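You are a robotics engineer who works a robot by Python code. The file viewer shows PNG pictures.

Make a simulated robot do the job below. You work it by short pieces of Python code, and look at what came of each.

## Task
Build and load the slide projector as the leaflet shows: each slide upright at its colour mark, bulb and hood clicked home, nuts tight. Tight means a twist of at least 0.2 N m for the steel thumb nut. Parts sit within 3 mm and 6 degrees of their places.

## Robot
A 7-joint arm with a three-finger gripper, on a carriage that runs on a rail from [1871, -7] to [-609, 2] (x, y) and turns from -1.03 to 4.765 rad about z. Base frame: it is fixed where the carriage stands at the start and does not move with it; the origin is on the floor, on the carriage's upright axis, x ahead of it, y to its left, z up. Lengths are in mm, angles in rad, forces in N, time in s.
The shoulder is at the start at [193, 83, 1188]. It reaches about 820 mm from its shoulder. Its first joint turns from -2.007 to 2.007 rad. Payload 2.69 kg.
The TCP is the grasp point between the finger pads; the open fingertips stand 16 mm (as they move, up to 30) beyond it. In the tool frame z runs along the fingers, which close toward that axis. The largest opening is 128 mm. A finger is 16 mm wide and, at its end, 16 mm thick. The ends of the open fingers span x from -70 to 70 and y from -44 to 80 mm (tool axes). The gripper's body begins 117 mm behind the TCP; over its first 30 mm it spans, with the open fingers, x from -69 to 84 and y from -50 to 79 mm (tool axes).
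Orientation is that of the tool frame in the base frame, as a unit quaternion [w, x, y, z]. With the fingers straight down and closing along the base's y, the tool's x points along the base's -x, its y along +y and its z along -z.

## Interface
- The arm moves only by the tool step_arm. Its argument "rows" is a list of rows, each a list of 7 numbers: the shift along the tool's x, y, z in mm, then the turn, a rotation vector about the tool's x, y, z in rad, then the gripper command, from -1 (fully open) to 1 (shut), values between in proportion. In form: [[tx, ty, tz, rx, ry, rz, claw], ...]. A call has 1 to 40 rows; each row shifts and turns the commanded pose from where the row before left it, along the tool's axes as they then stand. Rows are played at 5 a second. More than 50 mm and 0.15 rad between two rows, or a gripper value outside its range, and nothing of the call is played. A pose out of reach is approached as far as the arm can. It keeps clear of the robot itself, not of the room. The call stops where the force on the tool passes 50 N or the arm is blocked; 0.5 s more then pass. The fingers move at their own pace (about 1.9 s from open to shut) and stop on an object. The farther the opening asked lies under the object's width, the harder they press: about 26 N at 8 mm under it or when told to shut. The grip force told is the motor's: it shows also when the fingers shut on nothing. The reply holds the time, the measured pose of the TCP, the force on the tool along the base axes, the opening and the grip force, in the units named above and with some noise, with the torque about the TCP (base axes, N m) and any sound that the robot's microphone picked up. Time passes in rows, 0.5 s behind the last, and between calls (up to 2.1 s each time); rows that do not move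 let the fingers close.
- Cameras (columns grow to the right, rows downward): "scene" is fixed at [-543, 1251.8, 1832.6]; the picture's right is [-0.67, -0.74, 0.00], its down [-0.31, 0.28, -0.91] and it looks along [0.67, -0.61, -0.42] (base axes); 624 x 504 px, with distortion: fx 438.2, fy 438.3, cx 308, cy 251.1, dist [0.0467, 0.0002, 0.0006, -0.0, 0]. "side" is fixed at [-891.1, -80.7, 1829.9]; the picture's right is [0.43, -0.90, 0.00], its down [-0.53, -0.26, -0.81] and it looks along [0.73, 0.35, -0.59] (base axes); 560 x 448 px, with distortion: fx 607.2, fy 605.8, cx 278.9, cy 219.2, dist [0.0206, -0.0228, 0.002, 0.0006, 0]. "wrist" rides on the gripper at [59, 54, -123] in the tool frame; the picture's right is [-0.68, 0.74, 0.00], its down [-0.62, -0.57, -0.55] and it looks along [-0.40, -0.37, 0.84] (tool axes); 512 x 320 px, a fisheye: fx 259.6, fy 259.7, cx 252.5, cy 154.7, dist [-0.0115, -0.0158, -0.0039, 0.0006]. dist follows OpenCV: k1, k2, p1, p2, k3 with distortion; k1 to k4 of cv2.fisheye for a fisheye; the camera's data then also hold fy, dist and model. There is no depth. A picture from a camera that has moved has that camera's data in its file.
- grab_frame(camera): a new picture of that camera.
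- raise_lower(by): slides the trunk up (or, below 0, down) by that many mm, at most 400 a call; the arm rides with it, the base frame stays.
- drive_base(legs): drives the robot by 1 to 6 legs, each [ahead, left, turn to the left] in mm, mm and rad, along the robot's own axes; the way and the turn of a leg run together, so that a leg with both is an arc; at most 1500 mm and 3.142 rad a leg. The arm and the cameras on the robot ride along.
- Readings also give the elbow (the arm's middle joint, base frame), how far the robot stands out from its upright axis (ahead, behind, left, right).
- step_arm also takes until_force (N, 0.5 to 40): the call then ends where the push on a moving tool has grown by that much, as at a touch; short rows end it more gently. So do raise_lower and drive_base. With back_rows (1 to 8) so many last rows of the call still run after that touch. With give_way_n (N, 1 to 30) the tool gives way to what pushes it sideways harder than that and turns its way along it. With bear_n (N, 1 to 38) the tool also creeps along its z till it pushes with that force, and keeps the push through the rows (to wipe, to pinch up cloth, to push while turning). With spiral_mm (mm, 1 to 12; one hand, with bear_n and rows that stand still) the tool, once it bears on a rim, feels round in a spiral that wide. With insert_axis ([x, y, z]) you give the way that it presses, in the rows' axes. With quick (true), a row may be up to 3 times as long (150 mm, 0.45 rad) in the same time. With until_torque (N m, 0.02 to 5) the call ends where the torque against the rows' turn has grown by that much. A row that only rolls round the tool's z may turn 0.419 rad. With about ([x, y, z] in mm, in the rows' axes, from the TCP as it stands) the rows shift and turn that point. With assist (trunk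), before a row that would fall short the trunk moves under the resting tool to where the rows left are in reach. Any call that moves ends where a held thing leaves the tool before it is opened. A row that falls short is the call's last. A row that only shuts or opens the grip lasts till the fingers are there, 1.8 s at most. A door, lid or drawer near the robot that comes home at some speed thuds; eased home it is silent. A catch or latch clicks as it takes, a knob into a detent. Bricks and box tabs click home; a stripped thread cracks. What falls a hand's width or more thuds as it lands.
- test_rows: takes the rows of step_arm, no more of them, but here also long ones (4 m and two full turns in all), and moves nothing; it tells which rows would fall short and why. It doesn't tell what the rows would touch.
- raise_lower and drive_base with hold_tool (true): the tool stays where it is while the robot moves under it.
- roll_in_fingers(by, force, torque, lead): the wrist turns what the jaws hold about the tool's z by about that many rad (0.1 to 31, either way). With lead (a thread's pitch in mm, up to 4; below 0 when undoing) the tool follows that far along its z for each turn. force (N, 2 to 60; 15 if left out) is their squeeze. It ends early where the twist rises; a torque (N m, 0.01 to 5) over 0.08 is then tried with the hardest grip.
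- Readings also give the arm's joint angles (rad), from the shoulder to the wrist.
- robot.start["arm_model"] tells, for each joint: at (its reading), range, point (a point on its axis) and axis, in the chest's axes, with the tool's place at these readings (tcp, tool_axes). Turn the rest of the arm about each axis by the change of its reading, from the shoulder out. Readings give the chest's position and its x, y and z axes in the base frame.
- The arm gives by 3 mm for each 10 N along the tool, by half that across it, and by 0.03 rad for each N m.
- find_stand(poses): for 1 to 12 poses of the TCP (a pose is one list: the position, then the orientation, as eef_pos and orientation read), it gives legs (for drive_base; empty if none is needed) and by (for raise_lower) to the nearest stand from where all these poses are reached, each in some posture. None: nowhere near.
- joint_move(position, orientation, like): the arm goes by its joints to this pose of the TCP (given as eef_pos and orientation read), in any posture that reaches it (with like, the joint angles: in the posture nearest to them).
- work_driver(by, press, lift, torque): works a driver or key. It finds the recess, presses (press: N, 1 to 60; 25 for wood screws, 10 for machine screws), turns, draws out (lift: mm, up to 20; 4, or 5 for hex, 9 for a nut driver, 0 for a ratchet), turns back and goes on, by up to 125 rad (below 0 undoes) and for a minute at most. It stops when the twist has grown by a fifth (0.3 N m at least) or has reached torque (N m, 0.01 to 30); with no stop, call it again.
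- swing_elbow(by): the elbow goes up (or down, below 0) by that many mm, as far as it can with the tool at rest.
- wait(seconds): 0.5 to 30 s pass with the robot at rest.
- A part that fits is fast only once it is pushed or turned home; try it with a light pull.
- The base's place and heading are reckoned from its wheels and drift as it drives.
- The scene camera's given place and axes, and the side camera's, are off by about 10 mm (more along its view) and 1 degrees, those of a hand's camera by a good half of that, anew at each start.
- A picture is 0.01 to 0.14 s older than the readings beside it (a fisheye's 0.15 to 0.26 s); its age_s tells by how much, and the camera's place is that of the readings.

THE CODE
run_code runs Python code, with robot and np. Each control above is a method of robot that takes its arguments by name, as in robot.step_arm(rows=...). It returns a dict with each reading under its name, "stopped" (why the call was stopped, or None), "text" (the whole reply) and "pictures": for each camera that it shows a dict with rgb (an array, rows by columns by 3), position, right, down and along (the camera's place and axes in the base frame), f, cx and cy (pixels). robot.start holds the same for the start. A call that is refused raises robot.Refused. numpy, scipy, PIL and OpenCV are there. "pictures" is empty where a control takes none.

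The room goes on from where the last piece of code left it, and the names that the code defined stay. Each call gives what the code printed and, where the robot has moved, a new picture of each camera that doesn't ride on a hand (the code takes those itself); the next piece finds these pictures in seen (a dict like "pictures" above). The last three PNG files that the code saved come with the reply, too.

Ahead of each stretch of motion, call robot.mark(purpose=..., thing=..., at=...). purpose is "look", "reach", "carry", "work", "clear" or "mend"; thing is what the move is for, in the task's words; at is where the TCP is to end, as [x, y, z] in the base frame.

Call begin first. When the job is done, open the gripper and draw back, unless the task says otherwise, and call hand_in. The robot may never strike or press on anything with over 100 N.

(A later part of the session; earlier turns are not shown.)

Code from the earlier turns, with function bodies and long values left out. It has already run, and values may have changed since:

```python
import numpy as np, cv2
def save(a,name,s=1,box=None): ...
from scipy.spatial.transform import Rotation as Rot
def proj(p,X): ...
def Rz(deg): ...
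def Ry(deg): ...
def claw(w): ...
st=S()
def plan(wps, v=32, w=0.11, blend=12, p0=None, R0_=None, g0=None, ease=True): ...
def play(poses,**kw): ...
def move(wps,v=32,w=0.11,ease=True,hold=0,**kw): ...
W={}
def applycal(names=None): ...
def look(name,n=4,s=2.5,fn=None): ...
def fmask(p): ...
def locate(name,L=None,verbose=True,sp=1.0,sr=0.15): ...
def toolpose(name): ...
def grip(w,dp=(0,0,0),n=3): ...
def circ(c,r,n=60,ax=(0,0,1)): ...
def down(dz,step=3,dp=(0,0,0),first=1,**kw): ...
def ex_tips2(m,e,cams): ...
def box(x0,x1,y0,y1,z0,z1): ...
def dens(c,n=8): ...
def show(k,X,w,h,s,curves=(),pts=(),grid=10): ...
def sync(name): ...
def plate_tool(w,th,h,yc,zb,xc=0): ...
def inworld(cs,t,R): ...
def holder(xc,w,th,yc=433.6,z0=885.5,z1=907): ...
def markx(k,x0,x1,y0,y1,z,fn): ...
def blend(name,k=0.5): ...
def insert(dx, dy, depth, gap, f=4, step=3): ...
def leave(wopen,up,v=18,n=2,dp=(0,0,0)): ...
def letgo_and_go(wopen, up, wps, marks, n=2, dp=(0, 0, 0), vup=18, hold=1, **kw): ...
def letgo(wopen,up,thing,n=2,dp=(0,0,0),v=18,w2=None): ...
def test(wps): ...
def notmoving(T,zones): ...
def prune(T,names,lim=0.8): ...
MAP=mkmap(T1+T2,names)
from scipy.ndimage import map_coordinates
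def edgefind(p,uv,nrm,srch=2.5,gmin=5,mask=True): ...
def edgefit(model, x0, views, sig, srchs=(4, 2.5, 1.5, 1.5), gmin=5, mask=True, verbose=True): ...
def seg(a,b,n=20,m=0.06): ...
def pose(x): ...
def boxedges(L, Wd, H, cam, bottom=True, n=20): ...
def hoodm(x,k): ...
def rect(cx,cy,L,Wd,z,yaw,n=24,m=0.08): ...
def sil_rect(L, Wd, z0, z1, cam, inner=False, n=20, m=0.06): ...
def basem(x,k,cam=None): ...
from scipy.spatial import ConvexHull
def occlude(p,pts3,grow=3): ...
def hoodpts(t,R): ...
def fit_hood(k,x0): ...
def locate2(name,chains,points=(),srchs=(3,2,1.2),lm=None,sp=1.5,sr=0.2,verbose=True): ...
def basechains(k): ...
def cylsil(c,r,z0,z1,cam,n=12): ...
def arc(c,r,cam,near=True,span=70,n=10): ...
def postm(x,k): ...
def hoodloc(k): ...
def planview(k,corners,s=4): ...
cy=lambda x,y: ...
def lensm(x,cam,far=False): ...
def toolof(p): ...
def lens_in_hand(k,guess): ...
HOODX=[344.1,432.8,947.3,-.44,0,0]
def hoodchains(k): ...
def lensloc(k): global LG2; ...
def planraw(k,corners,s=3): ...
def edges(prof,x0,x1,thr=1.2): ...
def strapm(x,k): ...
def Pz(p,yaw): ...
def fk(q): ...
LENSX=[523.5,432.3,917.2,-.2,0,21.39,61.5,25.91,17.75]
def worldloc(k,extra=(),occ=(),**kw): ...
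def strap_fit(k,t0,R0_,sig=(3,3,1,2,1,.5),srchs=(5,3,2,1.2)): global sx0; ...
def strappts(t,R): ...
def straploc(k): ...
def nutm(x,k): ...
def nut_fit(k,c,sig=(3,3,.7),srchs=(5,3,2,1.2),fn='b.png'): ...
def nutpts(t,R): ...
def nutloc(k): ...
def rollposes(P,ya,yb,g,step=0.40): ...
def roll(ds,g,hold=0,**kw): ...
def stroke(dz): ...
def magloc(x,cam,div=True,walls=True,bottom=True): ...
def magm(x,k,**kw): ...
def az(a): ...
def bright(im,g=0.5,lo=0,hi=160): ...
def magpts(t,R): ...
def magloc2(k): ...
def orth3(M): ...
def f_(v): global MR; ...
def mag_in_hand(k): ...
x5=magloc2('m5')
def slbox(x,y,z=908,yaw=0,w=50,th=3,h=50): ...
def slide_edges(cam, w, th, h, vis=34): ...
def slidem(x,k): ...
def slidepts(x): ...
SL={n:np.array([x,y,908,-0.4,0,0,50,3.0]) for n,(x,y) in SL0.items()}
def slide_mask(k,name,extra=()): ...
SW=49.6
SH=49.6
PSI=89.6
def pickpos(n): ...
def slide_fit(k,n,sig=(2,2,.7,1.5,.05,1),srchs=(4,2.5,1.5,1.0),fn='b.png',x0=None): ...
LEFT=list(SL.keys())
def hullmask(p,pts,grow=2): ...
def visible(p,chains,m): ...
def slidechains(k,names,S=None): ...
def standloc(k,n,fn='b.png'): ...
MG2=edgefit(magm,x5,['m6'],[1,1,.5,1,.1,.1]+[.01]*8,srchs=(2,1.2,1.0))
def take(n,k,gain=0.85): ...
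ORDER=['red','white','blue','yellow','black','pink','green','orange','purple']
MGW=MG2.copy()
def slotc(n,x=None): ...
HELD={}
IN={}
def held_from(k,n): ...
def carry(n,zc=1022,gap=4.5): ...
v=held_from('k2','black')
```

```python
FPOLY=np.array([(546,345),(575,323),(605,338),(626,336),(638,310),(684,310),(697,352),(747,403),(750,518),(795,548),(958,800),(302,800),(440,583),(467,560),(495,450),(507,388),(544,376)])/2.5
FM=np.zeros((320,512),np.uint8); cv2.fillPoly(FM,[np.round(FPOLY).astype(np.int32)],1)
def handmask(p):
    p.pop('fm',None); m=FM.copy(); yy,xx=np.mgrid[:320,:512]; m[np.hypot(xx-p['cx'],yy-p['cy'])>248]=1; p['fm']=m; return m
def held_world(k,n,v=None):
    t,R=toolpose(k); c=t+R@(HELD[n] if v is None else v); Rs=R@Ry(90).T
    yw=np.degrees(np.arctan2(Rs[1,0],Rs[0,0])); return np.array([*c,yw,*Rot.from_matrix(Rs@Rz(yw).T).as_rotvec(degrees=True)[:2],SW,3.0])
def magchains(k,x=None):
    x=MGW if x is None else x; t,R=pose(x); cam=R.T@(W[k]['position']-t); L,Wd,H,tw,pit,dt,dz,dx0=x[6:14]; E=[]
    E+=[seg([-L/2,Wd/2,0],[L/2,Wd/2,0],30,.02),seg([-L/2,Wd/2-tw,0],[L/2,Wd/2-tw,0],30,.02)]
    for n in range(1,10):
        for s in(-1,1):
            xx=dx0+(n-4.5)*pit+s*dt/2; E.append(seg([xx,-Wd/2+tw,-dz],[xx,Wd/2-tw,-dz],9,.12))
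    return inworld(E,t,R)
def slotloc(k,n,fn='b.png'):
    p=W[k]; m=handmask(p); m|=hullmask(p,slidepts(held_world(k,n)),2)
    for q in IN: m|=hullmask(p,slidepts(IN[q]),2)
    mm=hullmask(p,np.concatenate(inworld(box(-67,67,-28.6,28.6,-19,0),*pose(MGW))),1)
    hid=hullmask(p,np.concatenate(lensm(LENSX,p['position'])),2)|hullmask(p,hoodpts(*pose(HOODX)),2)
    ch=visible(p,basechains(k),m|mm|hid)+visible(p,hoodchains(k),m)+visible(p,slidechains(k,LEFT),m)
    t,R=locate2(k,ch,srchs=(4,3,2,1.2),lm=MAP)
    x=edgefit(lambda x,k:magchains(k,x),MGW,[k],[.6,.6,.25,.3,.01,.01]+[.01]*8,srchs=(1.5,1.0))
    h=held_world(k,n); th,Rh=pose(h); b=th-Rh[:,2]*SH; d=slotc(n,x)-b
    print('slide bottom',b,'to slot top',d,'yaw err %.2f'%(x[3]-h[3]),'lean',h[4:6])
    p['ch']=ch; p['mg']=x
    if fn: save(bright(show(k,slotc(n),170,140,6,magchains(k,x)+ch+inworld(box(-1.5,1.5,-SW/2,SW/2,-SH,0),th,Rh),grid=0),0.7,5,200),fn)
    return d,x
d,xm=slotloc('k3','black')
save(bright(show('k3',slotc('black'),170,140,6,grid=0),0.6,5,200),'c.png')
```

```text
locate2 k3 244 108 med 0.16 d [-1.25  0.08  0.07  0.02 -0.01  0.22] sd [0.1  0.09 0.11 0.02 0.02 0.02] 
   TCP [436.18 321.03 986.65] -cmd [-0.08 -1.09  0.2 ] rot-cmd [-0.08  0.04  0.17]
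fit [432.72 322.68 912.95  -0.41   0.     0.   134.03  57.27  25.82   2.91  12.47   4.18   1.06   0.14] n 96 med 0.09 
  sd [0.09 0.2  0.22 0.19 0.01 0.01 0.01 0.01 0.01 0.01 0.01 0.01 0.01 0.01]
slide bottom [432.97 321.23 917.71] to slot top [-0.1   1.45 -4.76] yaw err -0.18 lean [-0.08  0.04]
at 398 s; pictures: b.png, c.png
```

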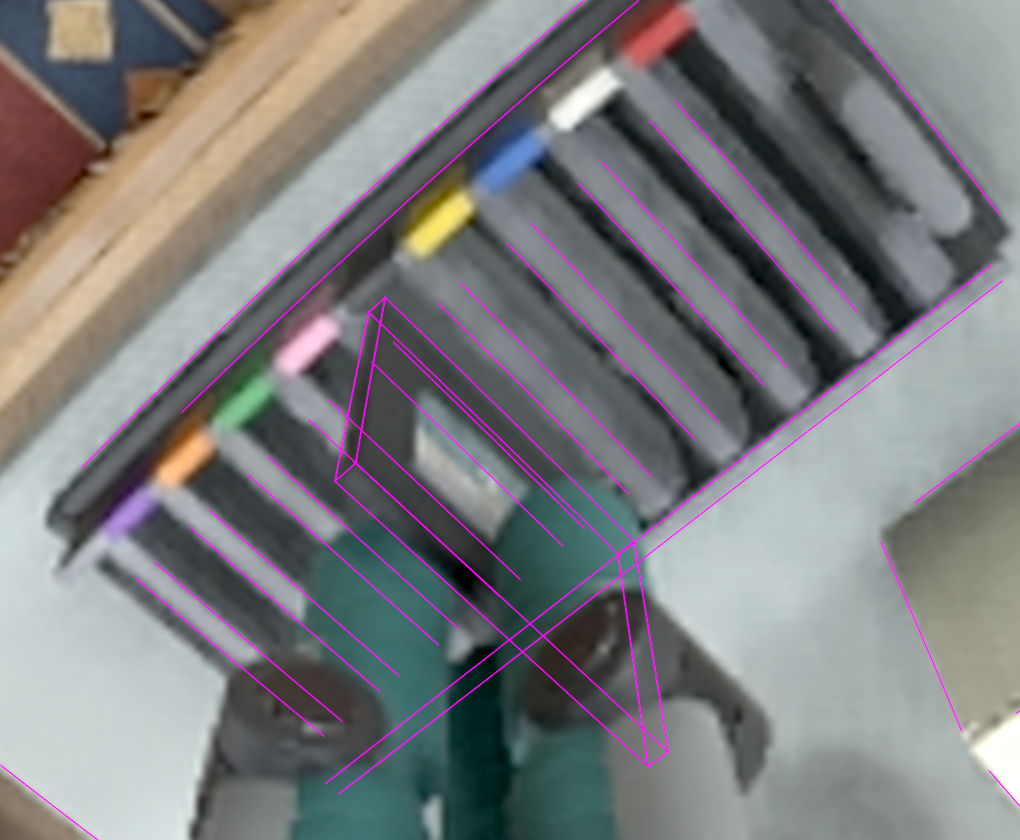

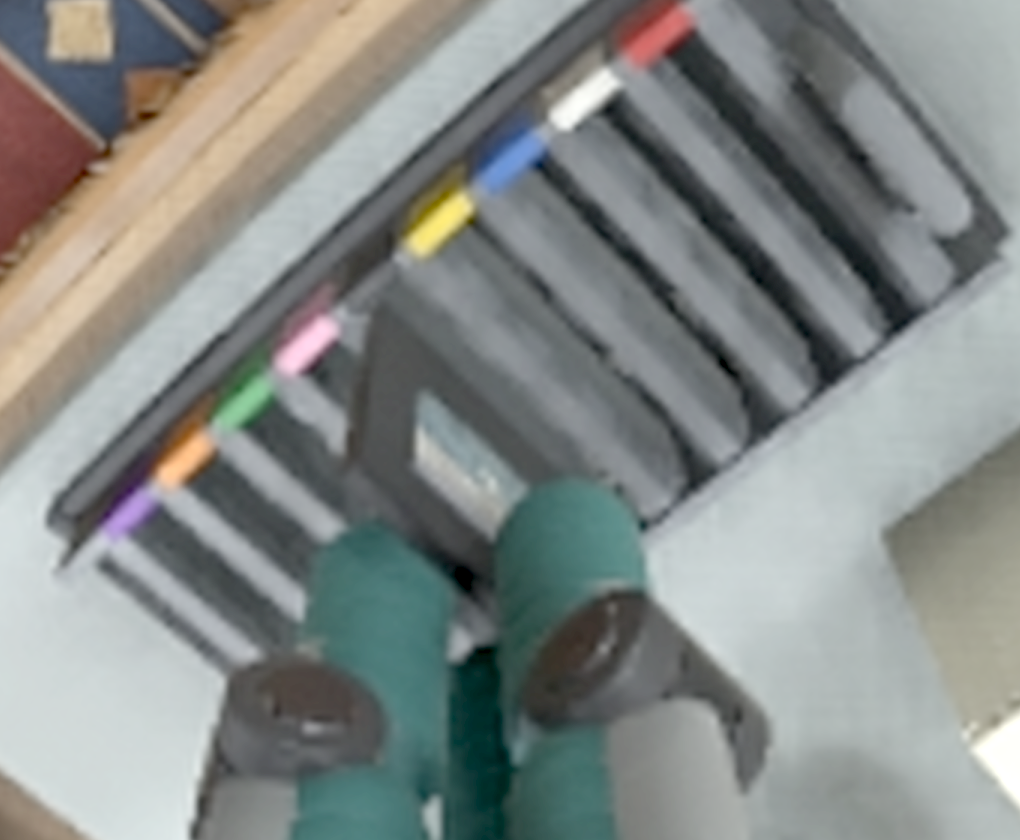

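```python
r=insert(-0.1,1.0,29,4.7,f=3,step=3.5)
look('k4',fn='a.png'); d,xm=slotloc('k4','black')
```

```text
t 400.6 p [433.2 321.8 961.4] err [-2.96 -1.32  3.96] yaw 89.7 rerr(deg) [-0.08 -0.08  0.08] F [-0.1, 0.2, -0.5] T [0.02, -0.03, 0.04] w 9.3 gf 25.7 | stopped: stopped in row 11: the force on the tool changed by as much as was asked; the commanded pose now lies on the row's line, as far along as the tool got
   >> joints allow a turn about the tool's z of: [2.443, -3.665]
   >> stopped in row 11: the force on the tool changed by as much as was asked; the commanded pose now lies on the row's line, as far along as the tool got
locate2 k4 260 103 med 0.21 d [ 0.33 -0.86 -0.88 -0.1   0.1   0.05] sd [0.09 0.08 0.1  0.03 0.02 0.02] 
   TCP [435.28 323.19 960.  ] -cmd [ 2.08  1.39 -1.4 ] rot-cmd [-0.03  0.1   0.15]
fit [432.67 322.66 912.91  -0.44   0.     0.   134.03  57.27  25.82   2.91  12.47   4.18   1.06   0.14] n 75 med 0.13 
  sd [0.1  0.21 0.21 0.19 0.01 0.01 0.01 0.01 0.01 0.01 0.01 0.01 0.01 0.01]
slide bottom [432.09 323.34 891.05] to slot top [ 0.72 -0.68 21.86] yaw err -0.26 lean [-0.11  0.02]
at 401 s; pictures: scene, side, a.png, b.png
```

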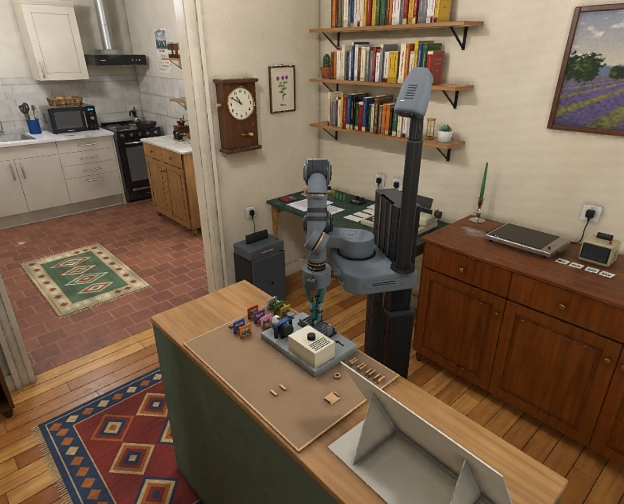

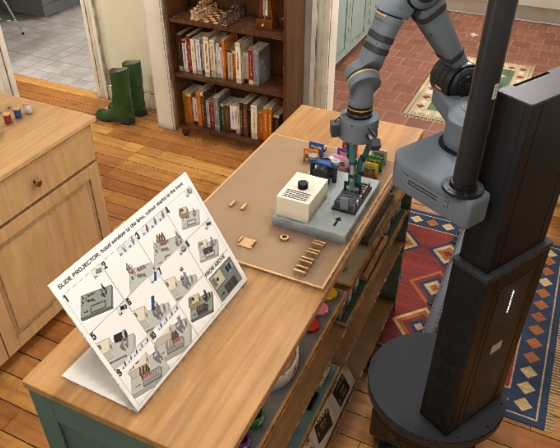

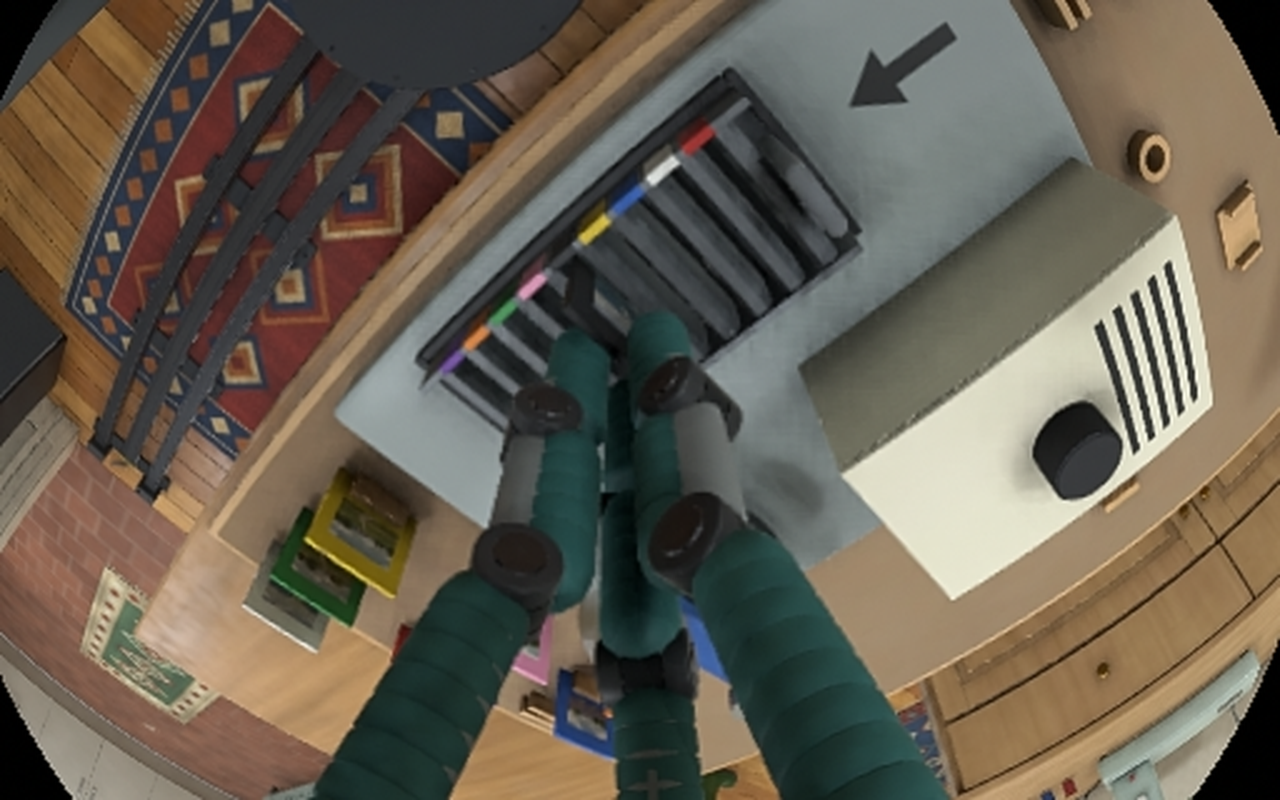

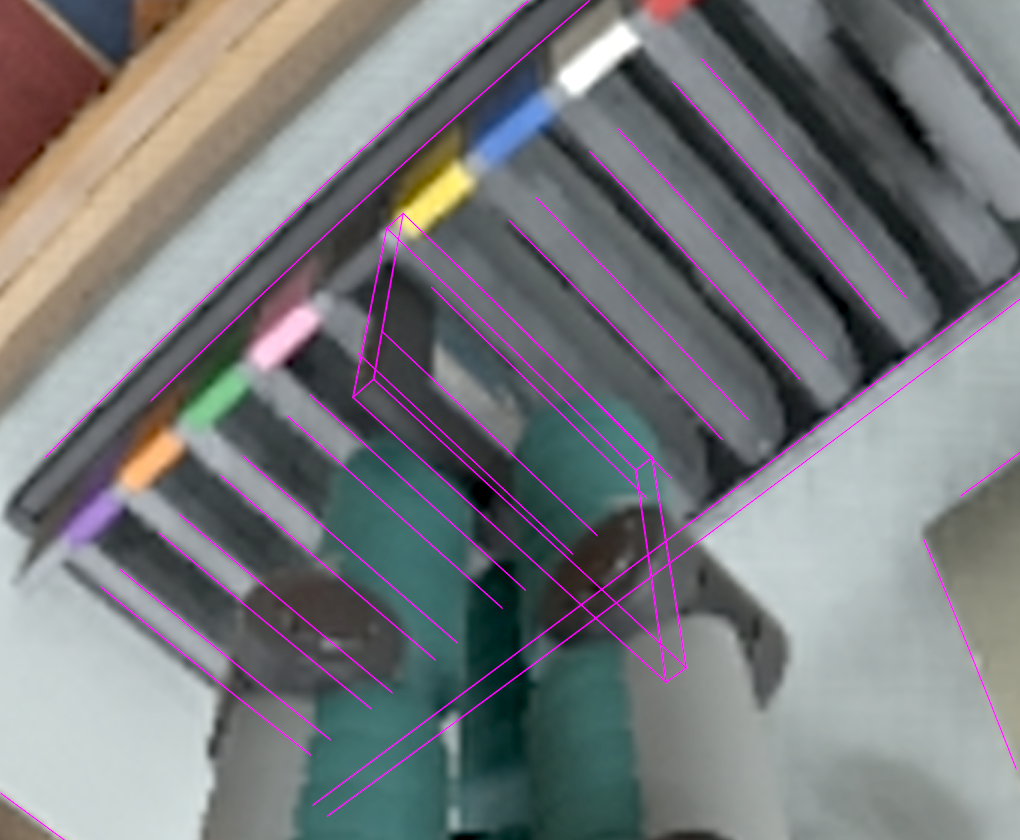

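```python
def placed(n): IN[n]=np.array([*(slotc(n)[:2]),940.5,-0.4,0,0,SW,3.0])
def goto_slide(n,zup=988):
    PB=pickpos(n); robot.mark(purpose='reach',thing=n+' slide',at=list(map(float,PB))); P0=st.p.copy(); wps=[]
    if P0[2]<zup-3: wps.append(([P0[0],P0[1],zup-3],None,None,14))
    if PB[1]>400: wps+=[([P0[0]+20,P0[1],zup],None,claw(24)),([565,355,zup],Ry(PSI),claw(26))]
    else: wps+=[([P0[0]+20,P0[1],zup],None,claw(24))]
    wps+=[(PB+[0,0,48],Ry(PSI),claw(26)),(PB+[0,0,20],Ry(PSI),claw(26),16)]
    return wps
def release_and_go(n,nxt,wopen=20,nrow=2,dp=(0,0,0)):
    P0=st.p+np.array(dp,float); robot.mark(purpose='clear',thing=n+' slide',at=[float(P0[0]),float(P0[1]),985.0])
    r=play([(P0,st.R,claw(wopen))]*nrow); placed(n)
    if nxt: return move(goto_slide(nxt),v=34,hold=2)
st.p=toolpose('k4')[0].copy(); st.R=Ry(PSI)
r=release_and_go('black','yellow',dp=(0.3,-0.2,-0.2))
look('k5',fn='a.png'); t,R=standloc('k5','yellow')
```

```text
t 401.4 p [434.  322.6 960.8] err [-1.58 -0.39  1.  ] yaw 89.7 rerr(deg) [-0.16  0.    0.08] F [-0.2, 0.6, -0.1] T [-0.02, 0.0, -0.01] w 19.9 gf 0.0 | stopped: None
   >> joints allow a turn about the tool's z of: [2.443, -3.665]
t 404.1 p [610.7 327.9 945.8] err [-0.84  0.12  1.3 ] yaw 89.8 rerr(deg) [ 0.16 -0.16  0.24] F [0.8, 0.3, 0.1] T [0.04, -0.01, 0.02] w 25.4 gf 0.1 | stopped: None
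   >> mean force: [0.09, 0.17, 0.26]
   >> joints allow a turn about the tool's z of: [2.967, -2.967]
locate2 k5 132 71 med 0.13 d [ 0.27 -1.81 -0.34  0.01  0.05  0.06] sd [0.15 0.19 0.26 0.03 0.02 0.03] 
   TCP [612.08 327.54 943.95] -cmd [ 0.54 -0.24 -0.55] rot-cmd [ 0.2  -0.13  0.21]
slide yellow top in tool [-0.12  3.79 37.24] to go [ -0.54   0.24 -19.45]
at 404 s; pictures: scene, side, a.png, b.png
```

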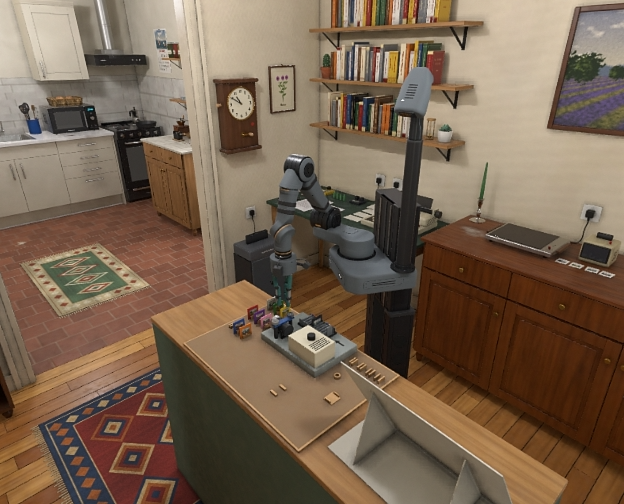

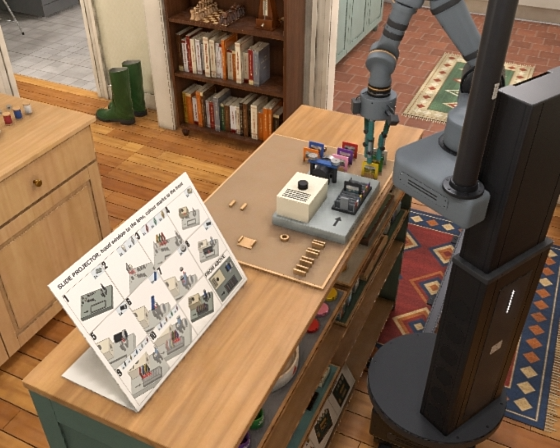

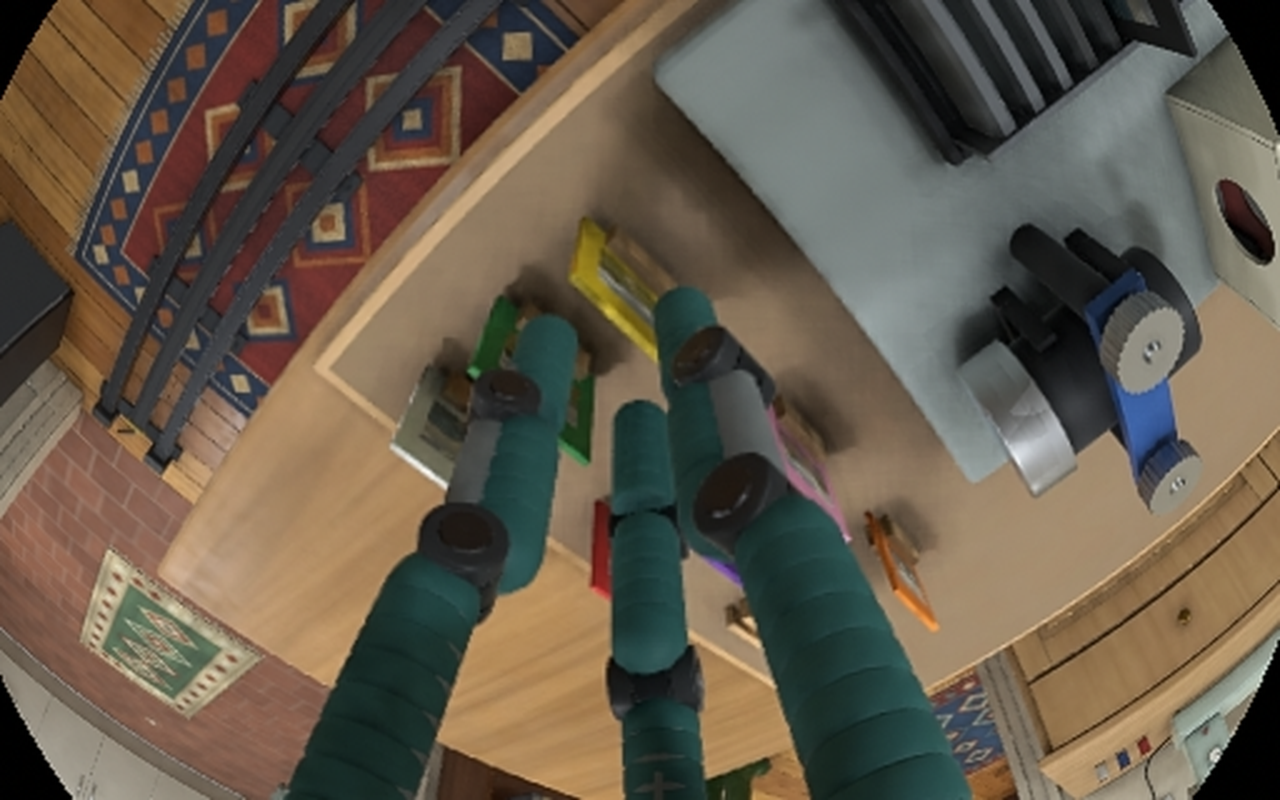

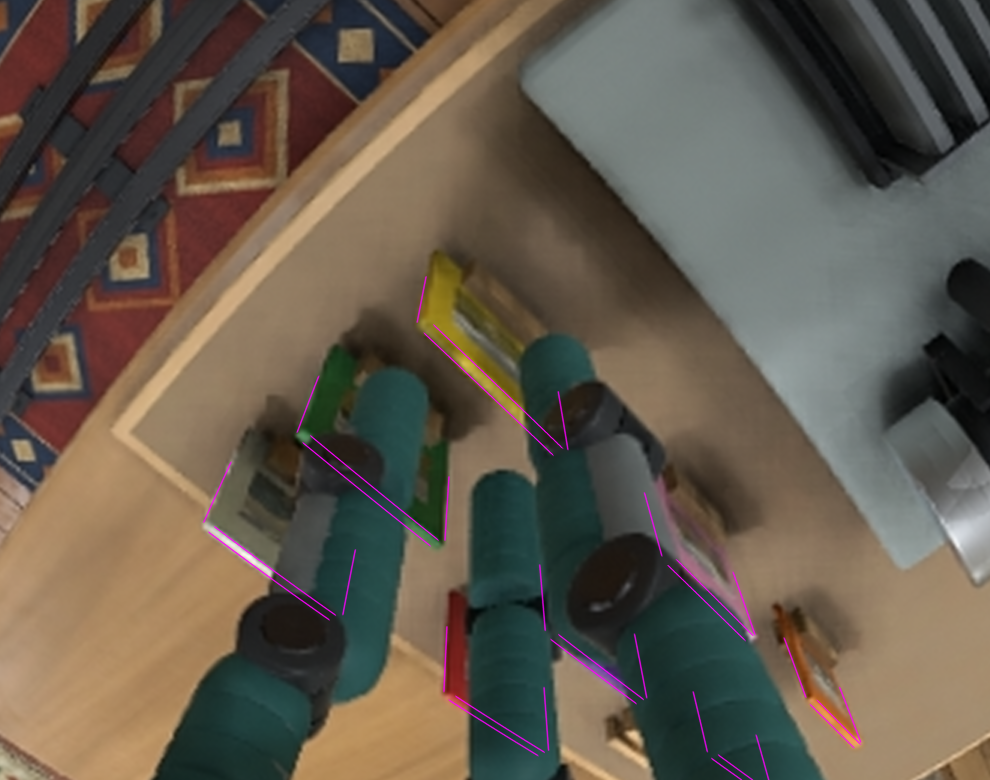

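```python
cnt=[5]
def nk(): cnt[0]+=1; return 'k%d'%cnt[0]
def held_fit(k,n,fn=None):
    # slide's place in the fingers: sideways, height, turn in its own plane
    p=W[k]; handmask(p); t,R=toolpose(k); v0=HELD[n]
    def mdl(x,k):
        Rs=R@Rot.from_rotvec([x[4],x[3],0],degrees=True).as_matrix()@Ry(90).T; c=t+R@np.array(x[:3]); h=1.5
        return inworld([seg([h,-SW/2,0],[h,-SW/2,-SH],16,.08),seg([h,-SW/2,0],[h,SW/2,0],20,.04),seg([-h,-SW/2,0],[-h,SW/2,0],20,.04),seg([-h,-SW/2,-SH],[-h,SW/2,-SH],20,.03)],c,Rs)
    x=edgefit(mdl,[*v0,0,0],[k],[.6,.15,.7,.7,.3],srchs=(1.5,1.0),verbose=False); print('in hand',x,'prior',v0)
    if fn: save(bright(show(k,t+R@v0+[0,0,-20],80,80,11,mdl(x,k),grid=0),0.8,5,230),fn)
    return x
def fetch(n,k):
    blend(k,0.7); r=take(n,k)
    k2=nk(); look(k2); handmask(W[k2]); p=W[k2]; ch=slidechains(k2,LEFT); locate2(k2,ch,srchs=(4,3,2,1.2),lm=MAP); v=held_from(k2,n); print('held',v)
    if abs(r['grip_width']-9.3)>0.6 or not 15<v[2]<21.0 or abs(v[0])>3: save(p['rgb'],'a.png',2.5); print('CHECK'); return None
    LEFT.remove(n); r=carry(n); k3=nk(); look(k3,fn='a.png'); d,xm=slotloc(k3,n); hx=held_fit(k3,n,'c.png'); return k3,d,xm,hx
res=fetch('yellow','k5')
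```

```text
t 406.6 p [609.6 327.4 926.2] err [-1.86 -0.42  1.53] yaw 89.8 rerr(deg) [ 0.08 -0.24  0.24] F [-0.4, 0.1, 0.2] T [0.01, -0.01, -0.01] w 9.3 gf 25.8 | stopped: None
   >> mean force: [0.0, 0.03, 0.19]
   >> joints allow a turn about the tool's z of: [2.967, -3.142]
locate2 k6 132 72 med 0.08 d [-1.21 -1.21  0.14  0.08  0.13  0.05] sd [0.16 0.16 0.22 0.03 0.02 0.03] 
   TCP [611.16 328.05 924.21] -cmd [-0.3   0.23 -0.46] rot-cmd [ 0.15 -0.16  0.26]
held [ 0.3   3.17 17.5 ]
t 410.1 p [422.8 321.8 986. ] err [-0.99 -0.99  1.4 ] yaw 89.8 rerr(deg) [ 0.08 -0.24  0.24] F [-0.4, -0.2, 0.0] T [0.04, 0.02, 0.0] w 9.3 gf 25.4 | stopped: None
   >> mean force: [-0.33, 0.38, 0.02]
   >> joints allow a turn about the tool's z of: [2.443, -3.665]
locate2 k7 221 98 med 0.14 d [ 1.08 -1.04 -0.02 -0.07  0.01  0.11] sd [0.1  0.1  0.13 0.03 0.02 0.02] 
   TCP [422.61 323.04 984.84] -cmd [-1.18  0.25  0.24] rot-cmd [ 0.1  -0.16  0.31]
fit [432.61 322.64 912.96  -0.47   0.     0.   134.03  57.27  25.82   2.91  12.47   4.18   1.06   0.14] n 73 med 0.10 
  sd [0.11 0.24 0.22 0.22 0.01 0.01 0.01 0.01 0.01 0.01 0.01 0.01 0.01 0.01]
slide bottom [419.63 322.86 917.74] to slot top [ 0.66 -0.12 -4.77] yaw err -0.38 lean [ 0.1  -0.16]
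in hand [ 0.3   3.16 17.54 -0.05  0.15] prior [ 0.3   3.17 17.5 ]
at 410 s; pictures: scene, side, a.png, b.png, c.png
```

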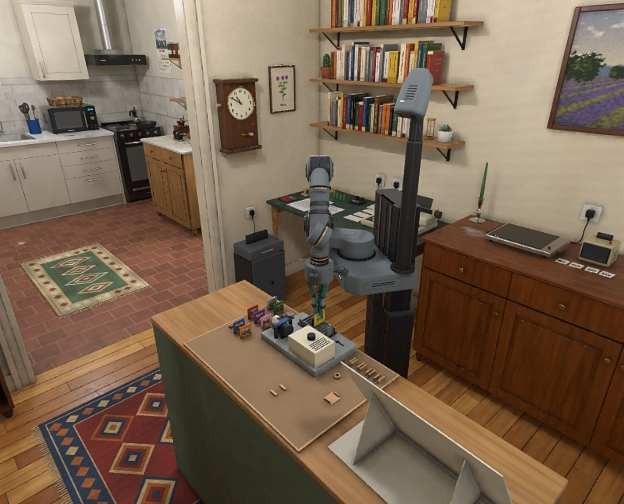

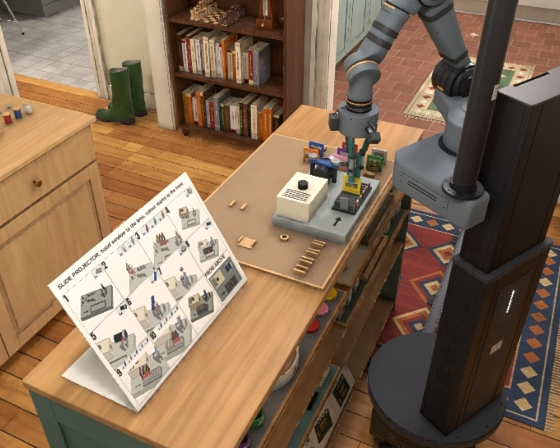

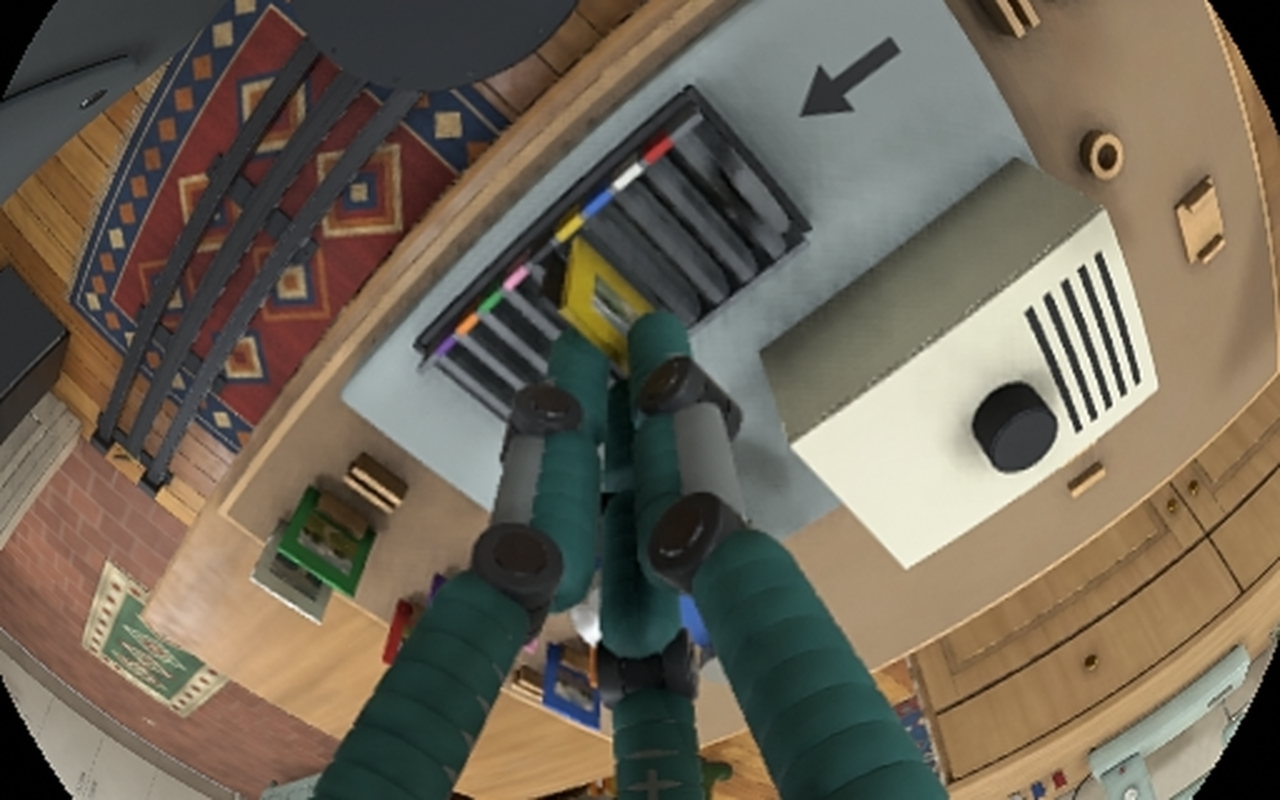

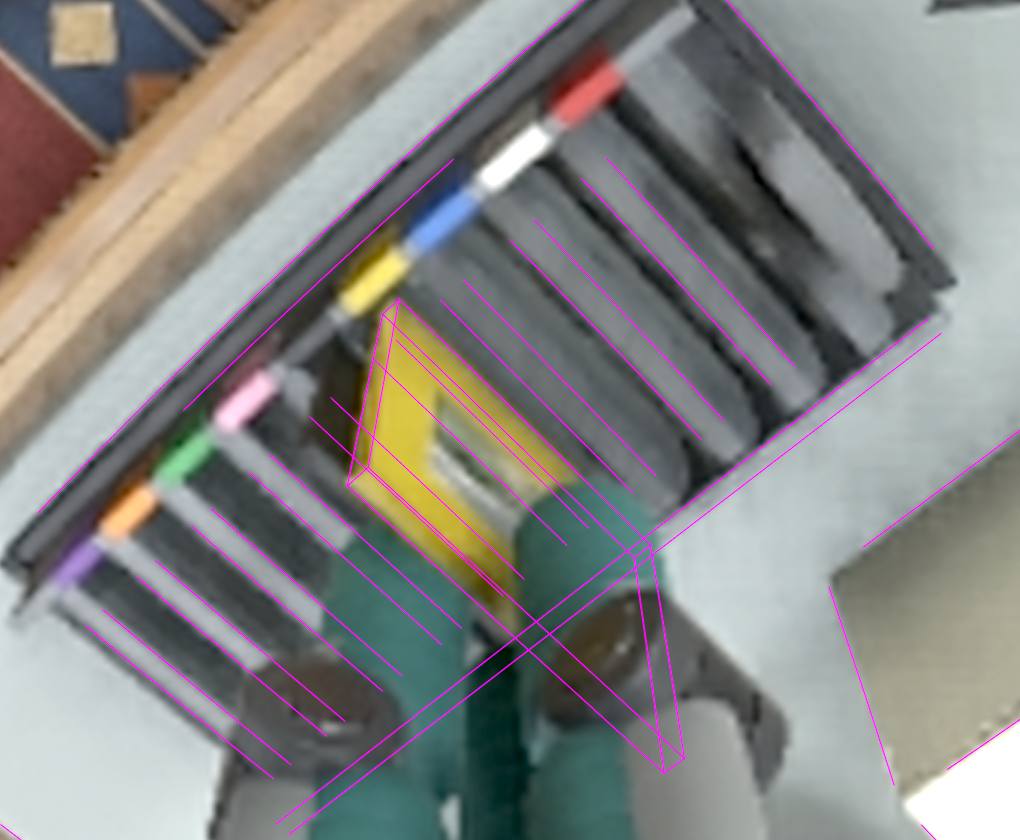

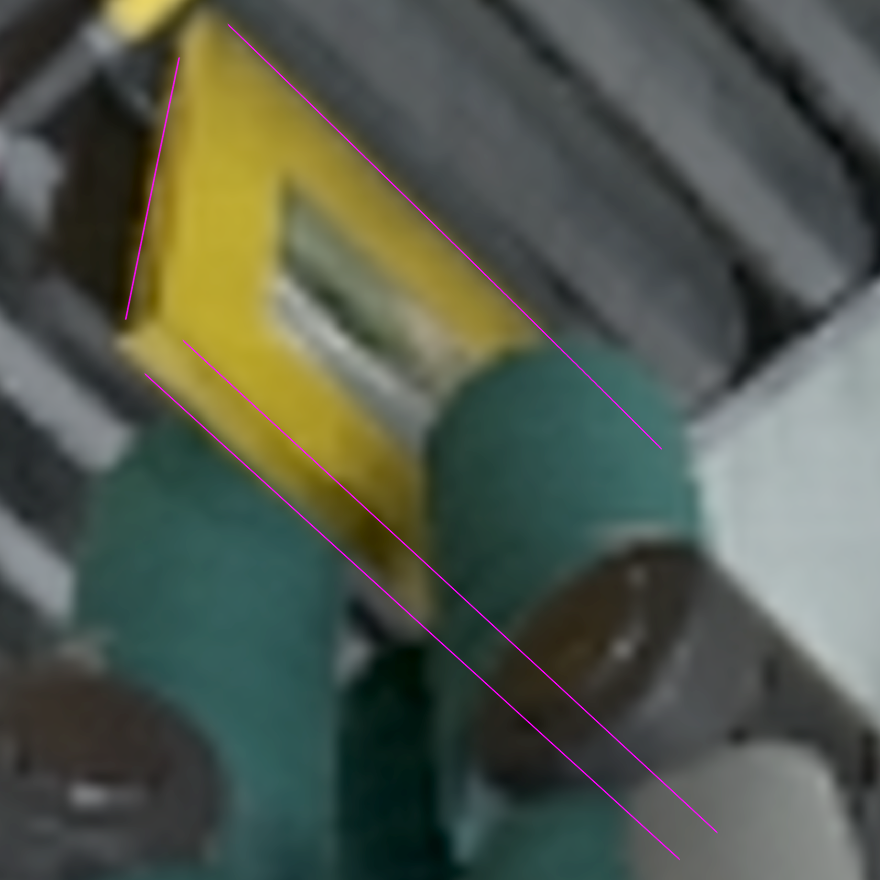

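```python
def put(n,res,full=False,gx=0.7,gy=0.6,by=0.0):
    k,d,xm,hx=res; t,R=toolpose(k); gap=-d[2]
    depth=gap+22.3+0.3 if full else t[2]-(940.5+30.2+1.0)
    P0=st.p+[gx*d[0],gy*d[1]+by,0]; ds=[0.15*gap,0.55*gap,gap+0.5]; q=ds[-1]; m=int(np.ceil((depth-q)/3.2)); ds+=list(np.linspace(q,depth,m+1)[1:])
    r=play([(P0+[0,0,-e],st.R,st.g) for e in ds],until_force=3)
    k2=nk(); look(k2,fn='a.png'); d2,xm=slotloc(k2,n); t,R=toolpose(k2); print('tips',t[2]-30.2,'in slot by',d2[2])
    if r['stopped']: st.p=t.copy(); st.R=Ry(PSI)
    return k2,d2,r
out=put('yellow',res)
```

```text
t 411.7 p [423.2 322.4 972.1] err [-1.05 -0.31  0.64] yaw 89.8 rerr(deg) [ 0.08 -0.24  0.24] F [0.1, -0.3, -0.7] T [-0.01, -0.02, 0.0] w 9.3 gf 25.8 | stopped: None
   >> joints allow a turn about the tool's z of: [2.443, -3.665]
locate2 k8 237 98 med 0.18 d [ 1.39 -0.47  1.55  0.08  0.27  0.12] sd [0.11 0.1  0.12 0.03 0.02 0.02] 
   TCP [424.96 322.89 973.27] -cmd [0.71 0.18 1.81] rot-cmd [0.15 0.02 0.24]
fit [433.36 322.56 912.96  -0.45   0.     0.   134.03  57.27  25.82   2.91  12.47   4.18   1.06   0.14] n 71 med 0.09 
  sd [0.11 0.24 0.21 0.22 0.01 0.01 0.01 0.01 0.01 0.01 0.01 0.01 0.01 0.01]
slide bottom [421.76 322.77 906.17] to slot top [-0.73 -0.11  6.8 ] yaw err -0.29 lean [0.15 0.02]
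tips 943.0655396331938 in slot by 6.796407792674813
at 412 s; pictures: scene, side, a.png, b.png
```

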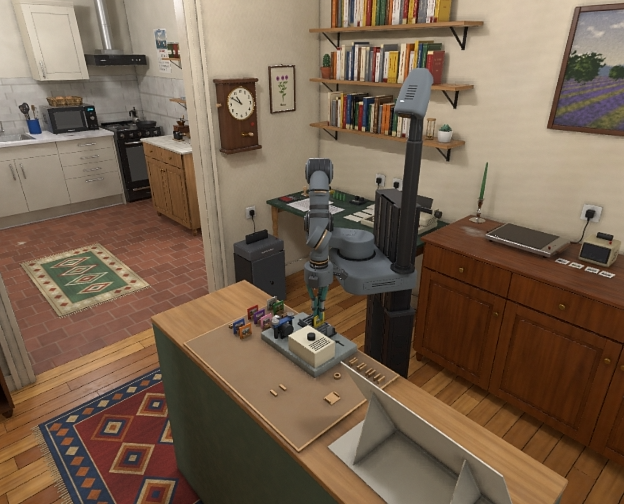

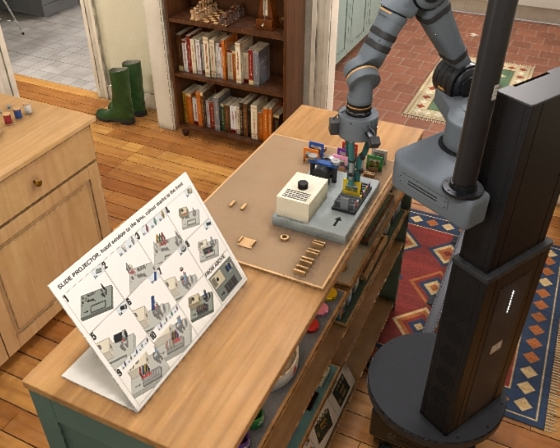

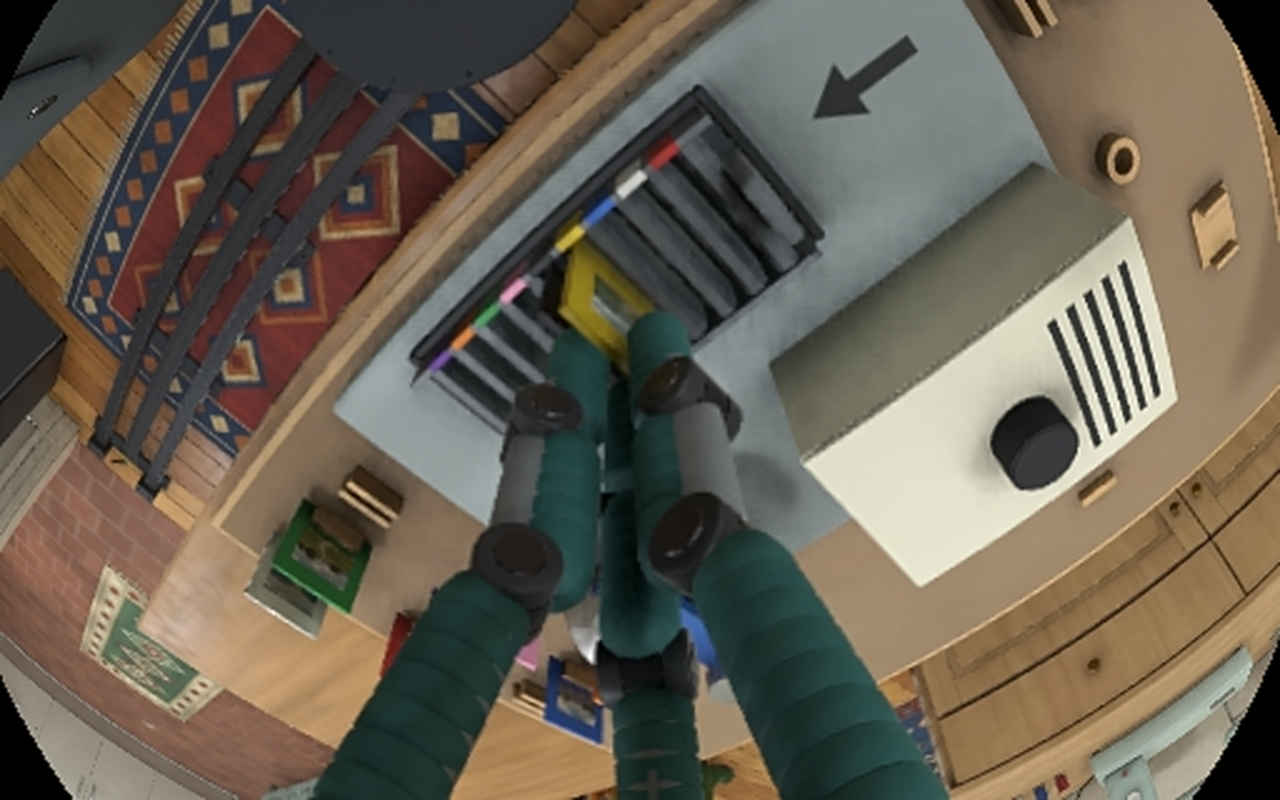

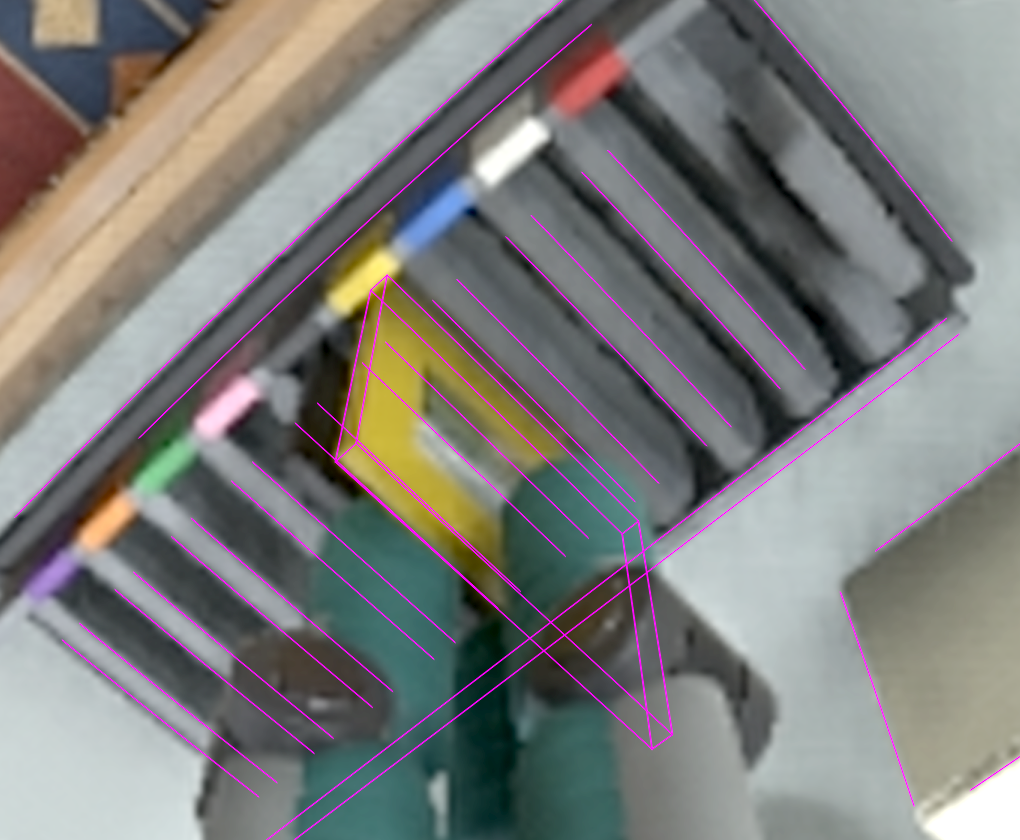

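```python
def release(n,dz=0.0,wopen=14):
    P0=st.p+[0,0,-dz]; robot.mark(purpose='clear',thing=n+' slide',at=[float(P0[0]),float(P0[1]),985.0])
    ps=([(P0,st.R,st.g)] if dz>0.3 else [])+[(P0,st.R,claw(wopen))]*2
    r=play(ps); placed(n); return r
def seat_fit(k,n,fn='b.png',w=None):
    p=W[k]; p.pop('fm',None); fmask(p); m=p['fm']|cv2.dilate(FM,np.ones((5,9)))
    mm=hullmask(p,np.concatenate(inworld(box(-67,67,-28.6,28.6,-19,0),*pose(MGW))),1); ms=m.copy()
    for q in IN: ms|=hullmask(p,slidepts(IN[q]),2)
    hid=hullmask(p,np.concatenate(lensm(LENSX,p['position'])),2)|hullmask(p,hoodpts(*pose(HOODX)),2); p['fm']=ms
    ch=visible(p,basechains(k),ms|mm|hid)+visible(p,hoodchains(k),ms)+visible(p,slidechains(k,LEFT),ms)
    locate2(k,ch,srchs=(4,3,2,1.2),lm=MAP,verbose=False)
    xm=edgefit(lambda x,k:magchains(k,x),MGW,[k],[.6,.6,.25,.3,.01,.01]+[.01]*8,srchs=(1.5,1.0),verbose=False); MGW[:2]=xm[:2]
    for q in IN: IN[q][:2]=slotc(q)[:2]
    p['fm']=m.copy()
    for q in IN:
        if q!=n and abs(IN[q][0]-p['position'][0])<abs(IN[n][0]-p['position'][0]): p['fm']|=hullmask(p,slidepts(IN[q]),1)
    def mdl(x,k):
        t,R=pose(x); h=1.5; return inworld([seg([h,-SW/2,0],[h,-SW/2,-20],10,.08),seg([h,-SW/2,0],[h,SW/2,0],20,.04),seg([-h,-SW/2,0],[-h,SW/2,0],20,.04)],t,R)
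    x=edgefit(mdl,IN[n],[k],[.5,.6,3,.3,.01,.01,.01,.01],srchs=(2.5,1.5,1.0),verbose=False); print('magazine',xm[:4],n,'top',x[:4],'expected',IN[n][:3])
    if fn: save(bright(show(k,slotc(n),130,110,8,mdl(x,k),grid=0),0.7,5,200),fn)
    return x
r=release('yellow',1.2); print(r['text'][-200:])
k=nk(); look(k); seat_fit(k,'yellow')
```

```text
t 412.6 p [422.9 322.  972.3] err [-1.35 -0.71  2.04] yaw 89.8 rerr(deg) [ 0.08 -0.08  0.24] F [0.5, -0.3, -0.1] T [0.01, 0.01, -0.01] w 13.6 gf 0.0 | stopped: None
   >> mean force: [0.48, -0.01, 0.22]
   >> joints allow a turn about the tool's z of: [2.443, -3.665]

robot x, y, heading: [461.0, -4.7, 1.064]
stands out: [885.0, 722.0, 1182.0, 1479.0]
chest position: [461.2, -1.5, 1198.0]
chest axes: [[0.4838, 0.8752, 0.0], [-0.8752, 0.4838, 0.0], [0.0, 0.0, 1.0]]
magazine [433.53 322.5  912.99  -0.5 ] yellow top [421.61 321.93 941.93  -0.36] expected [421.2  322.58 940.5 ]
at 413 s; pictures: scene, side, b.png
```

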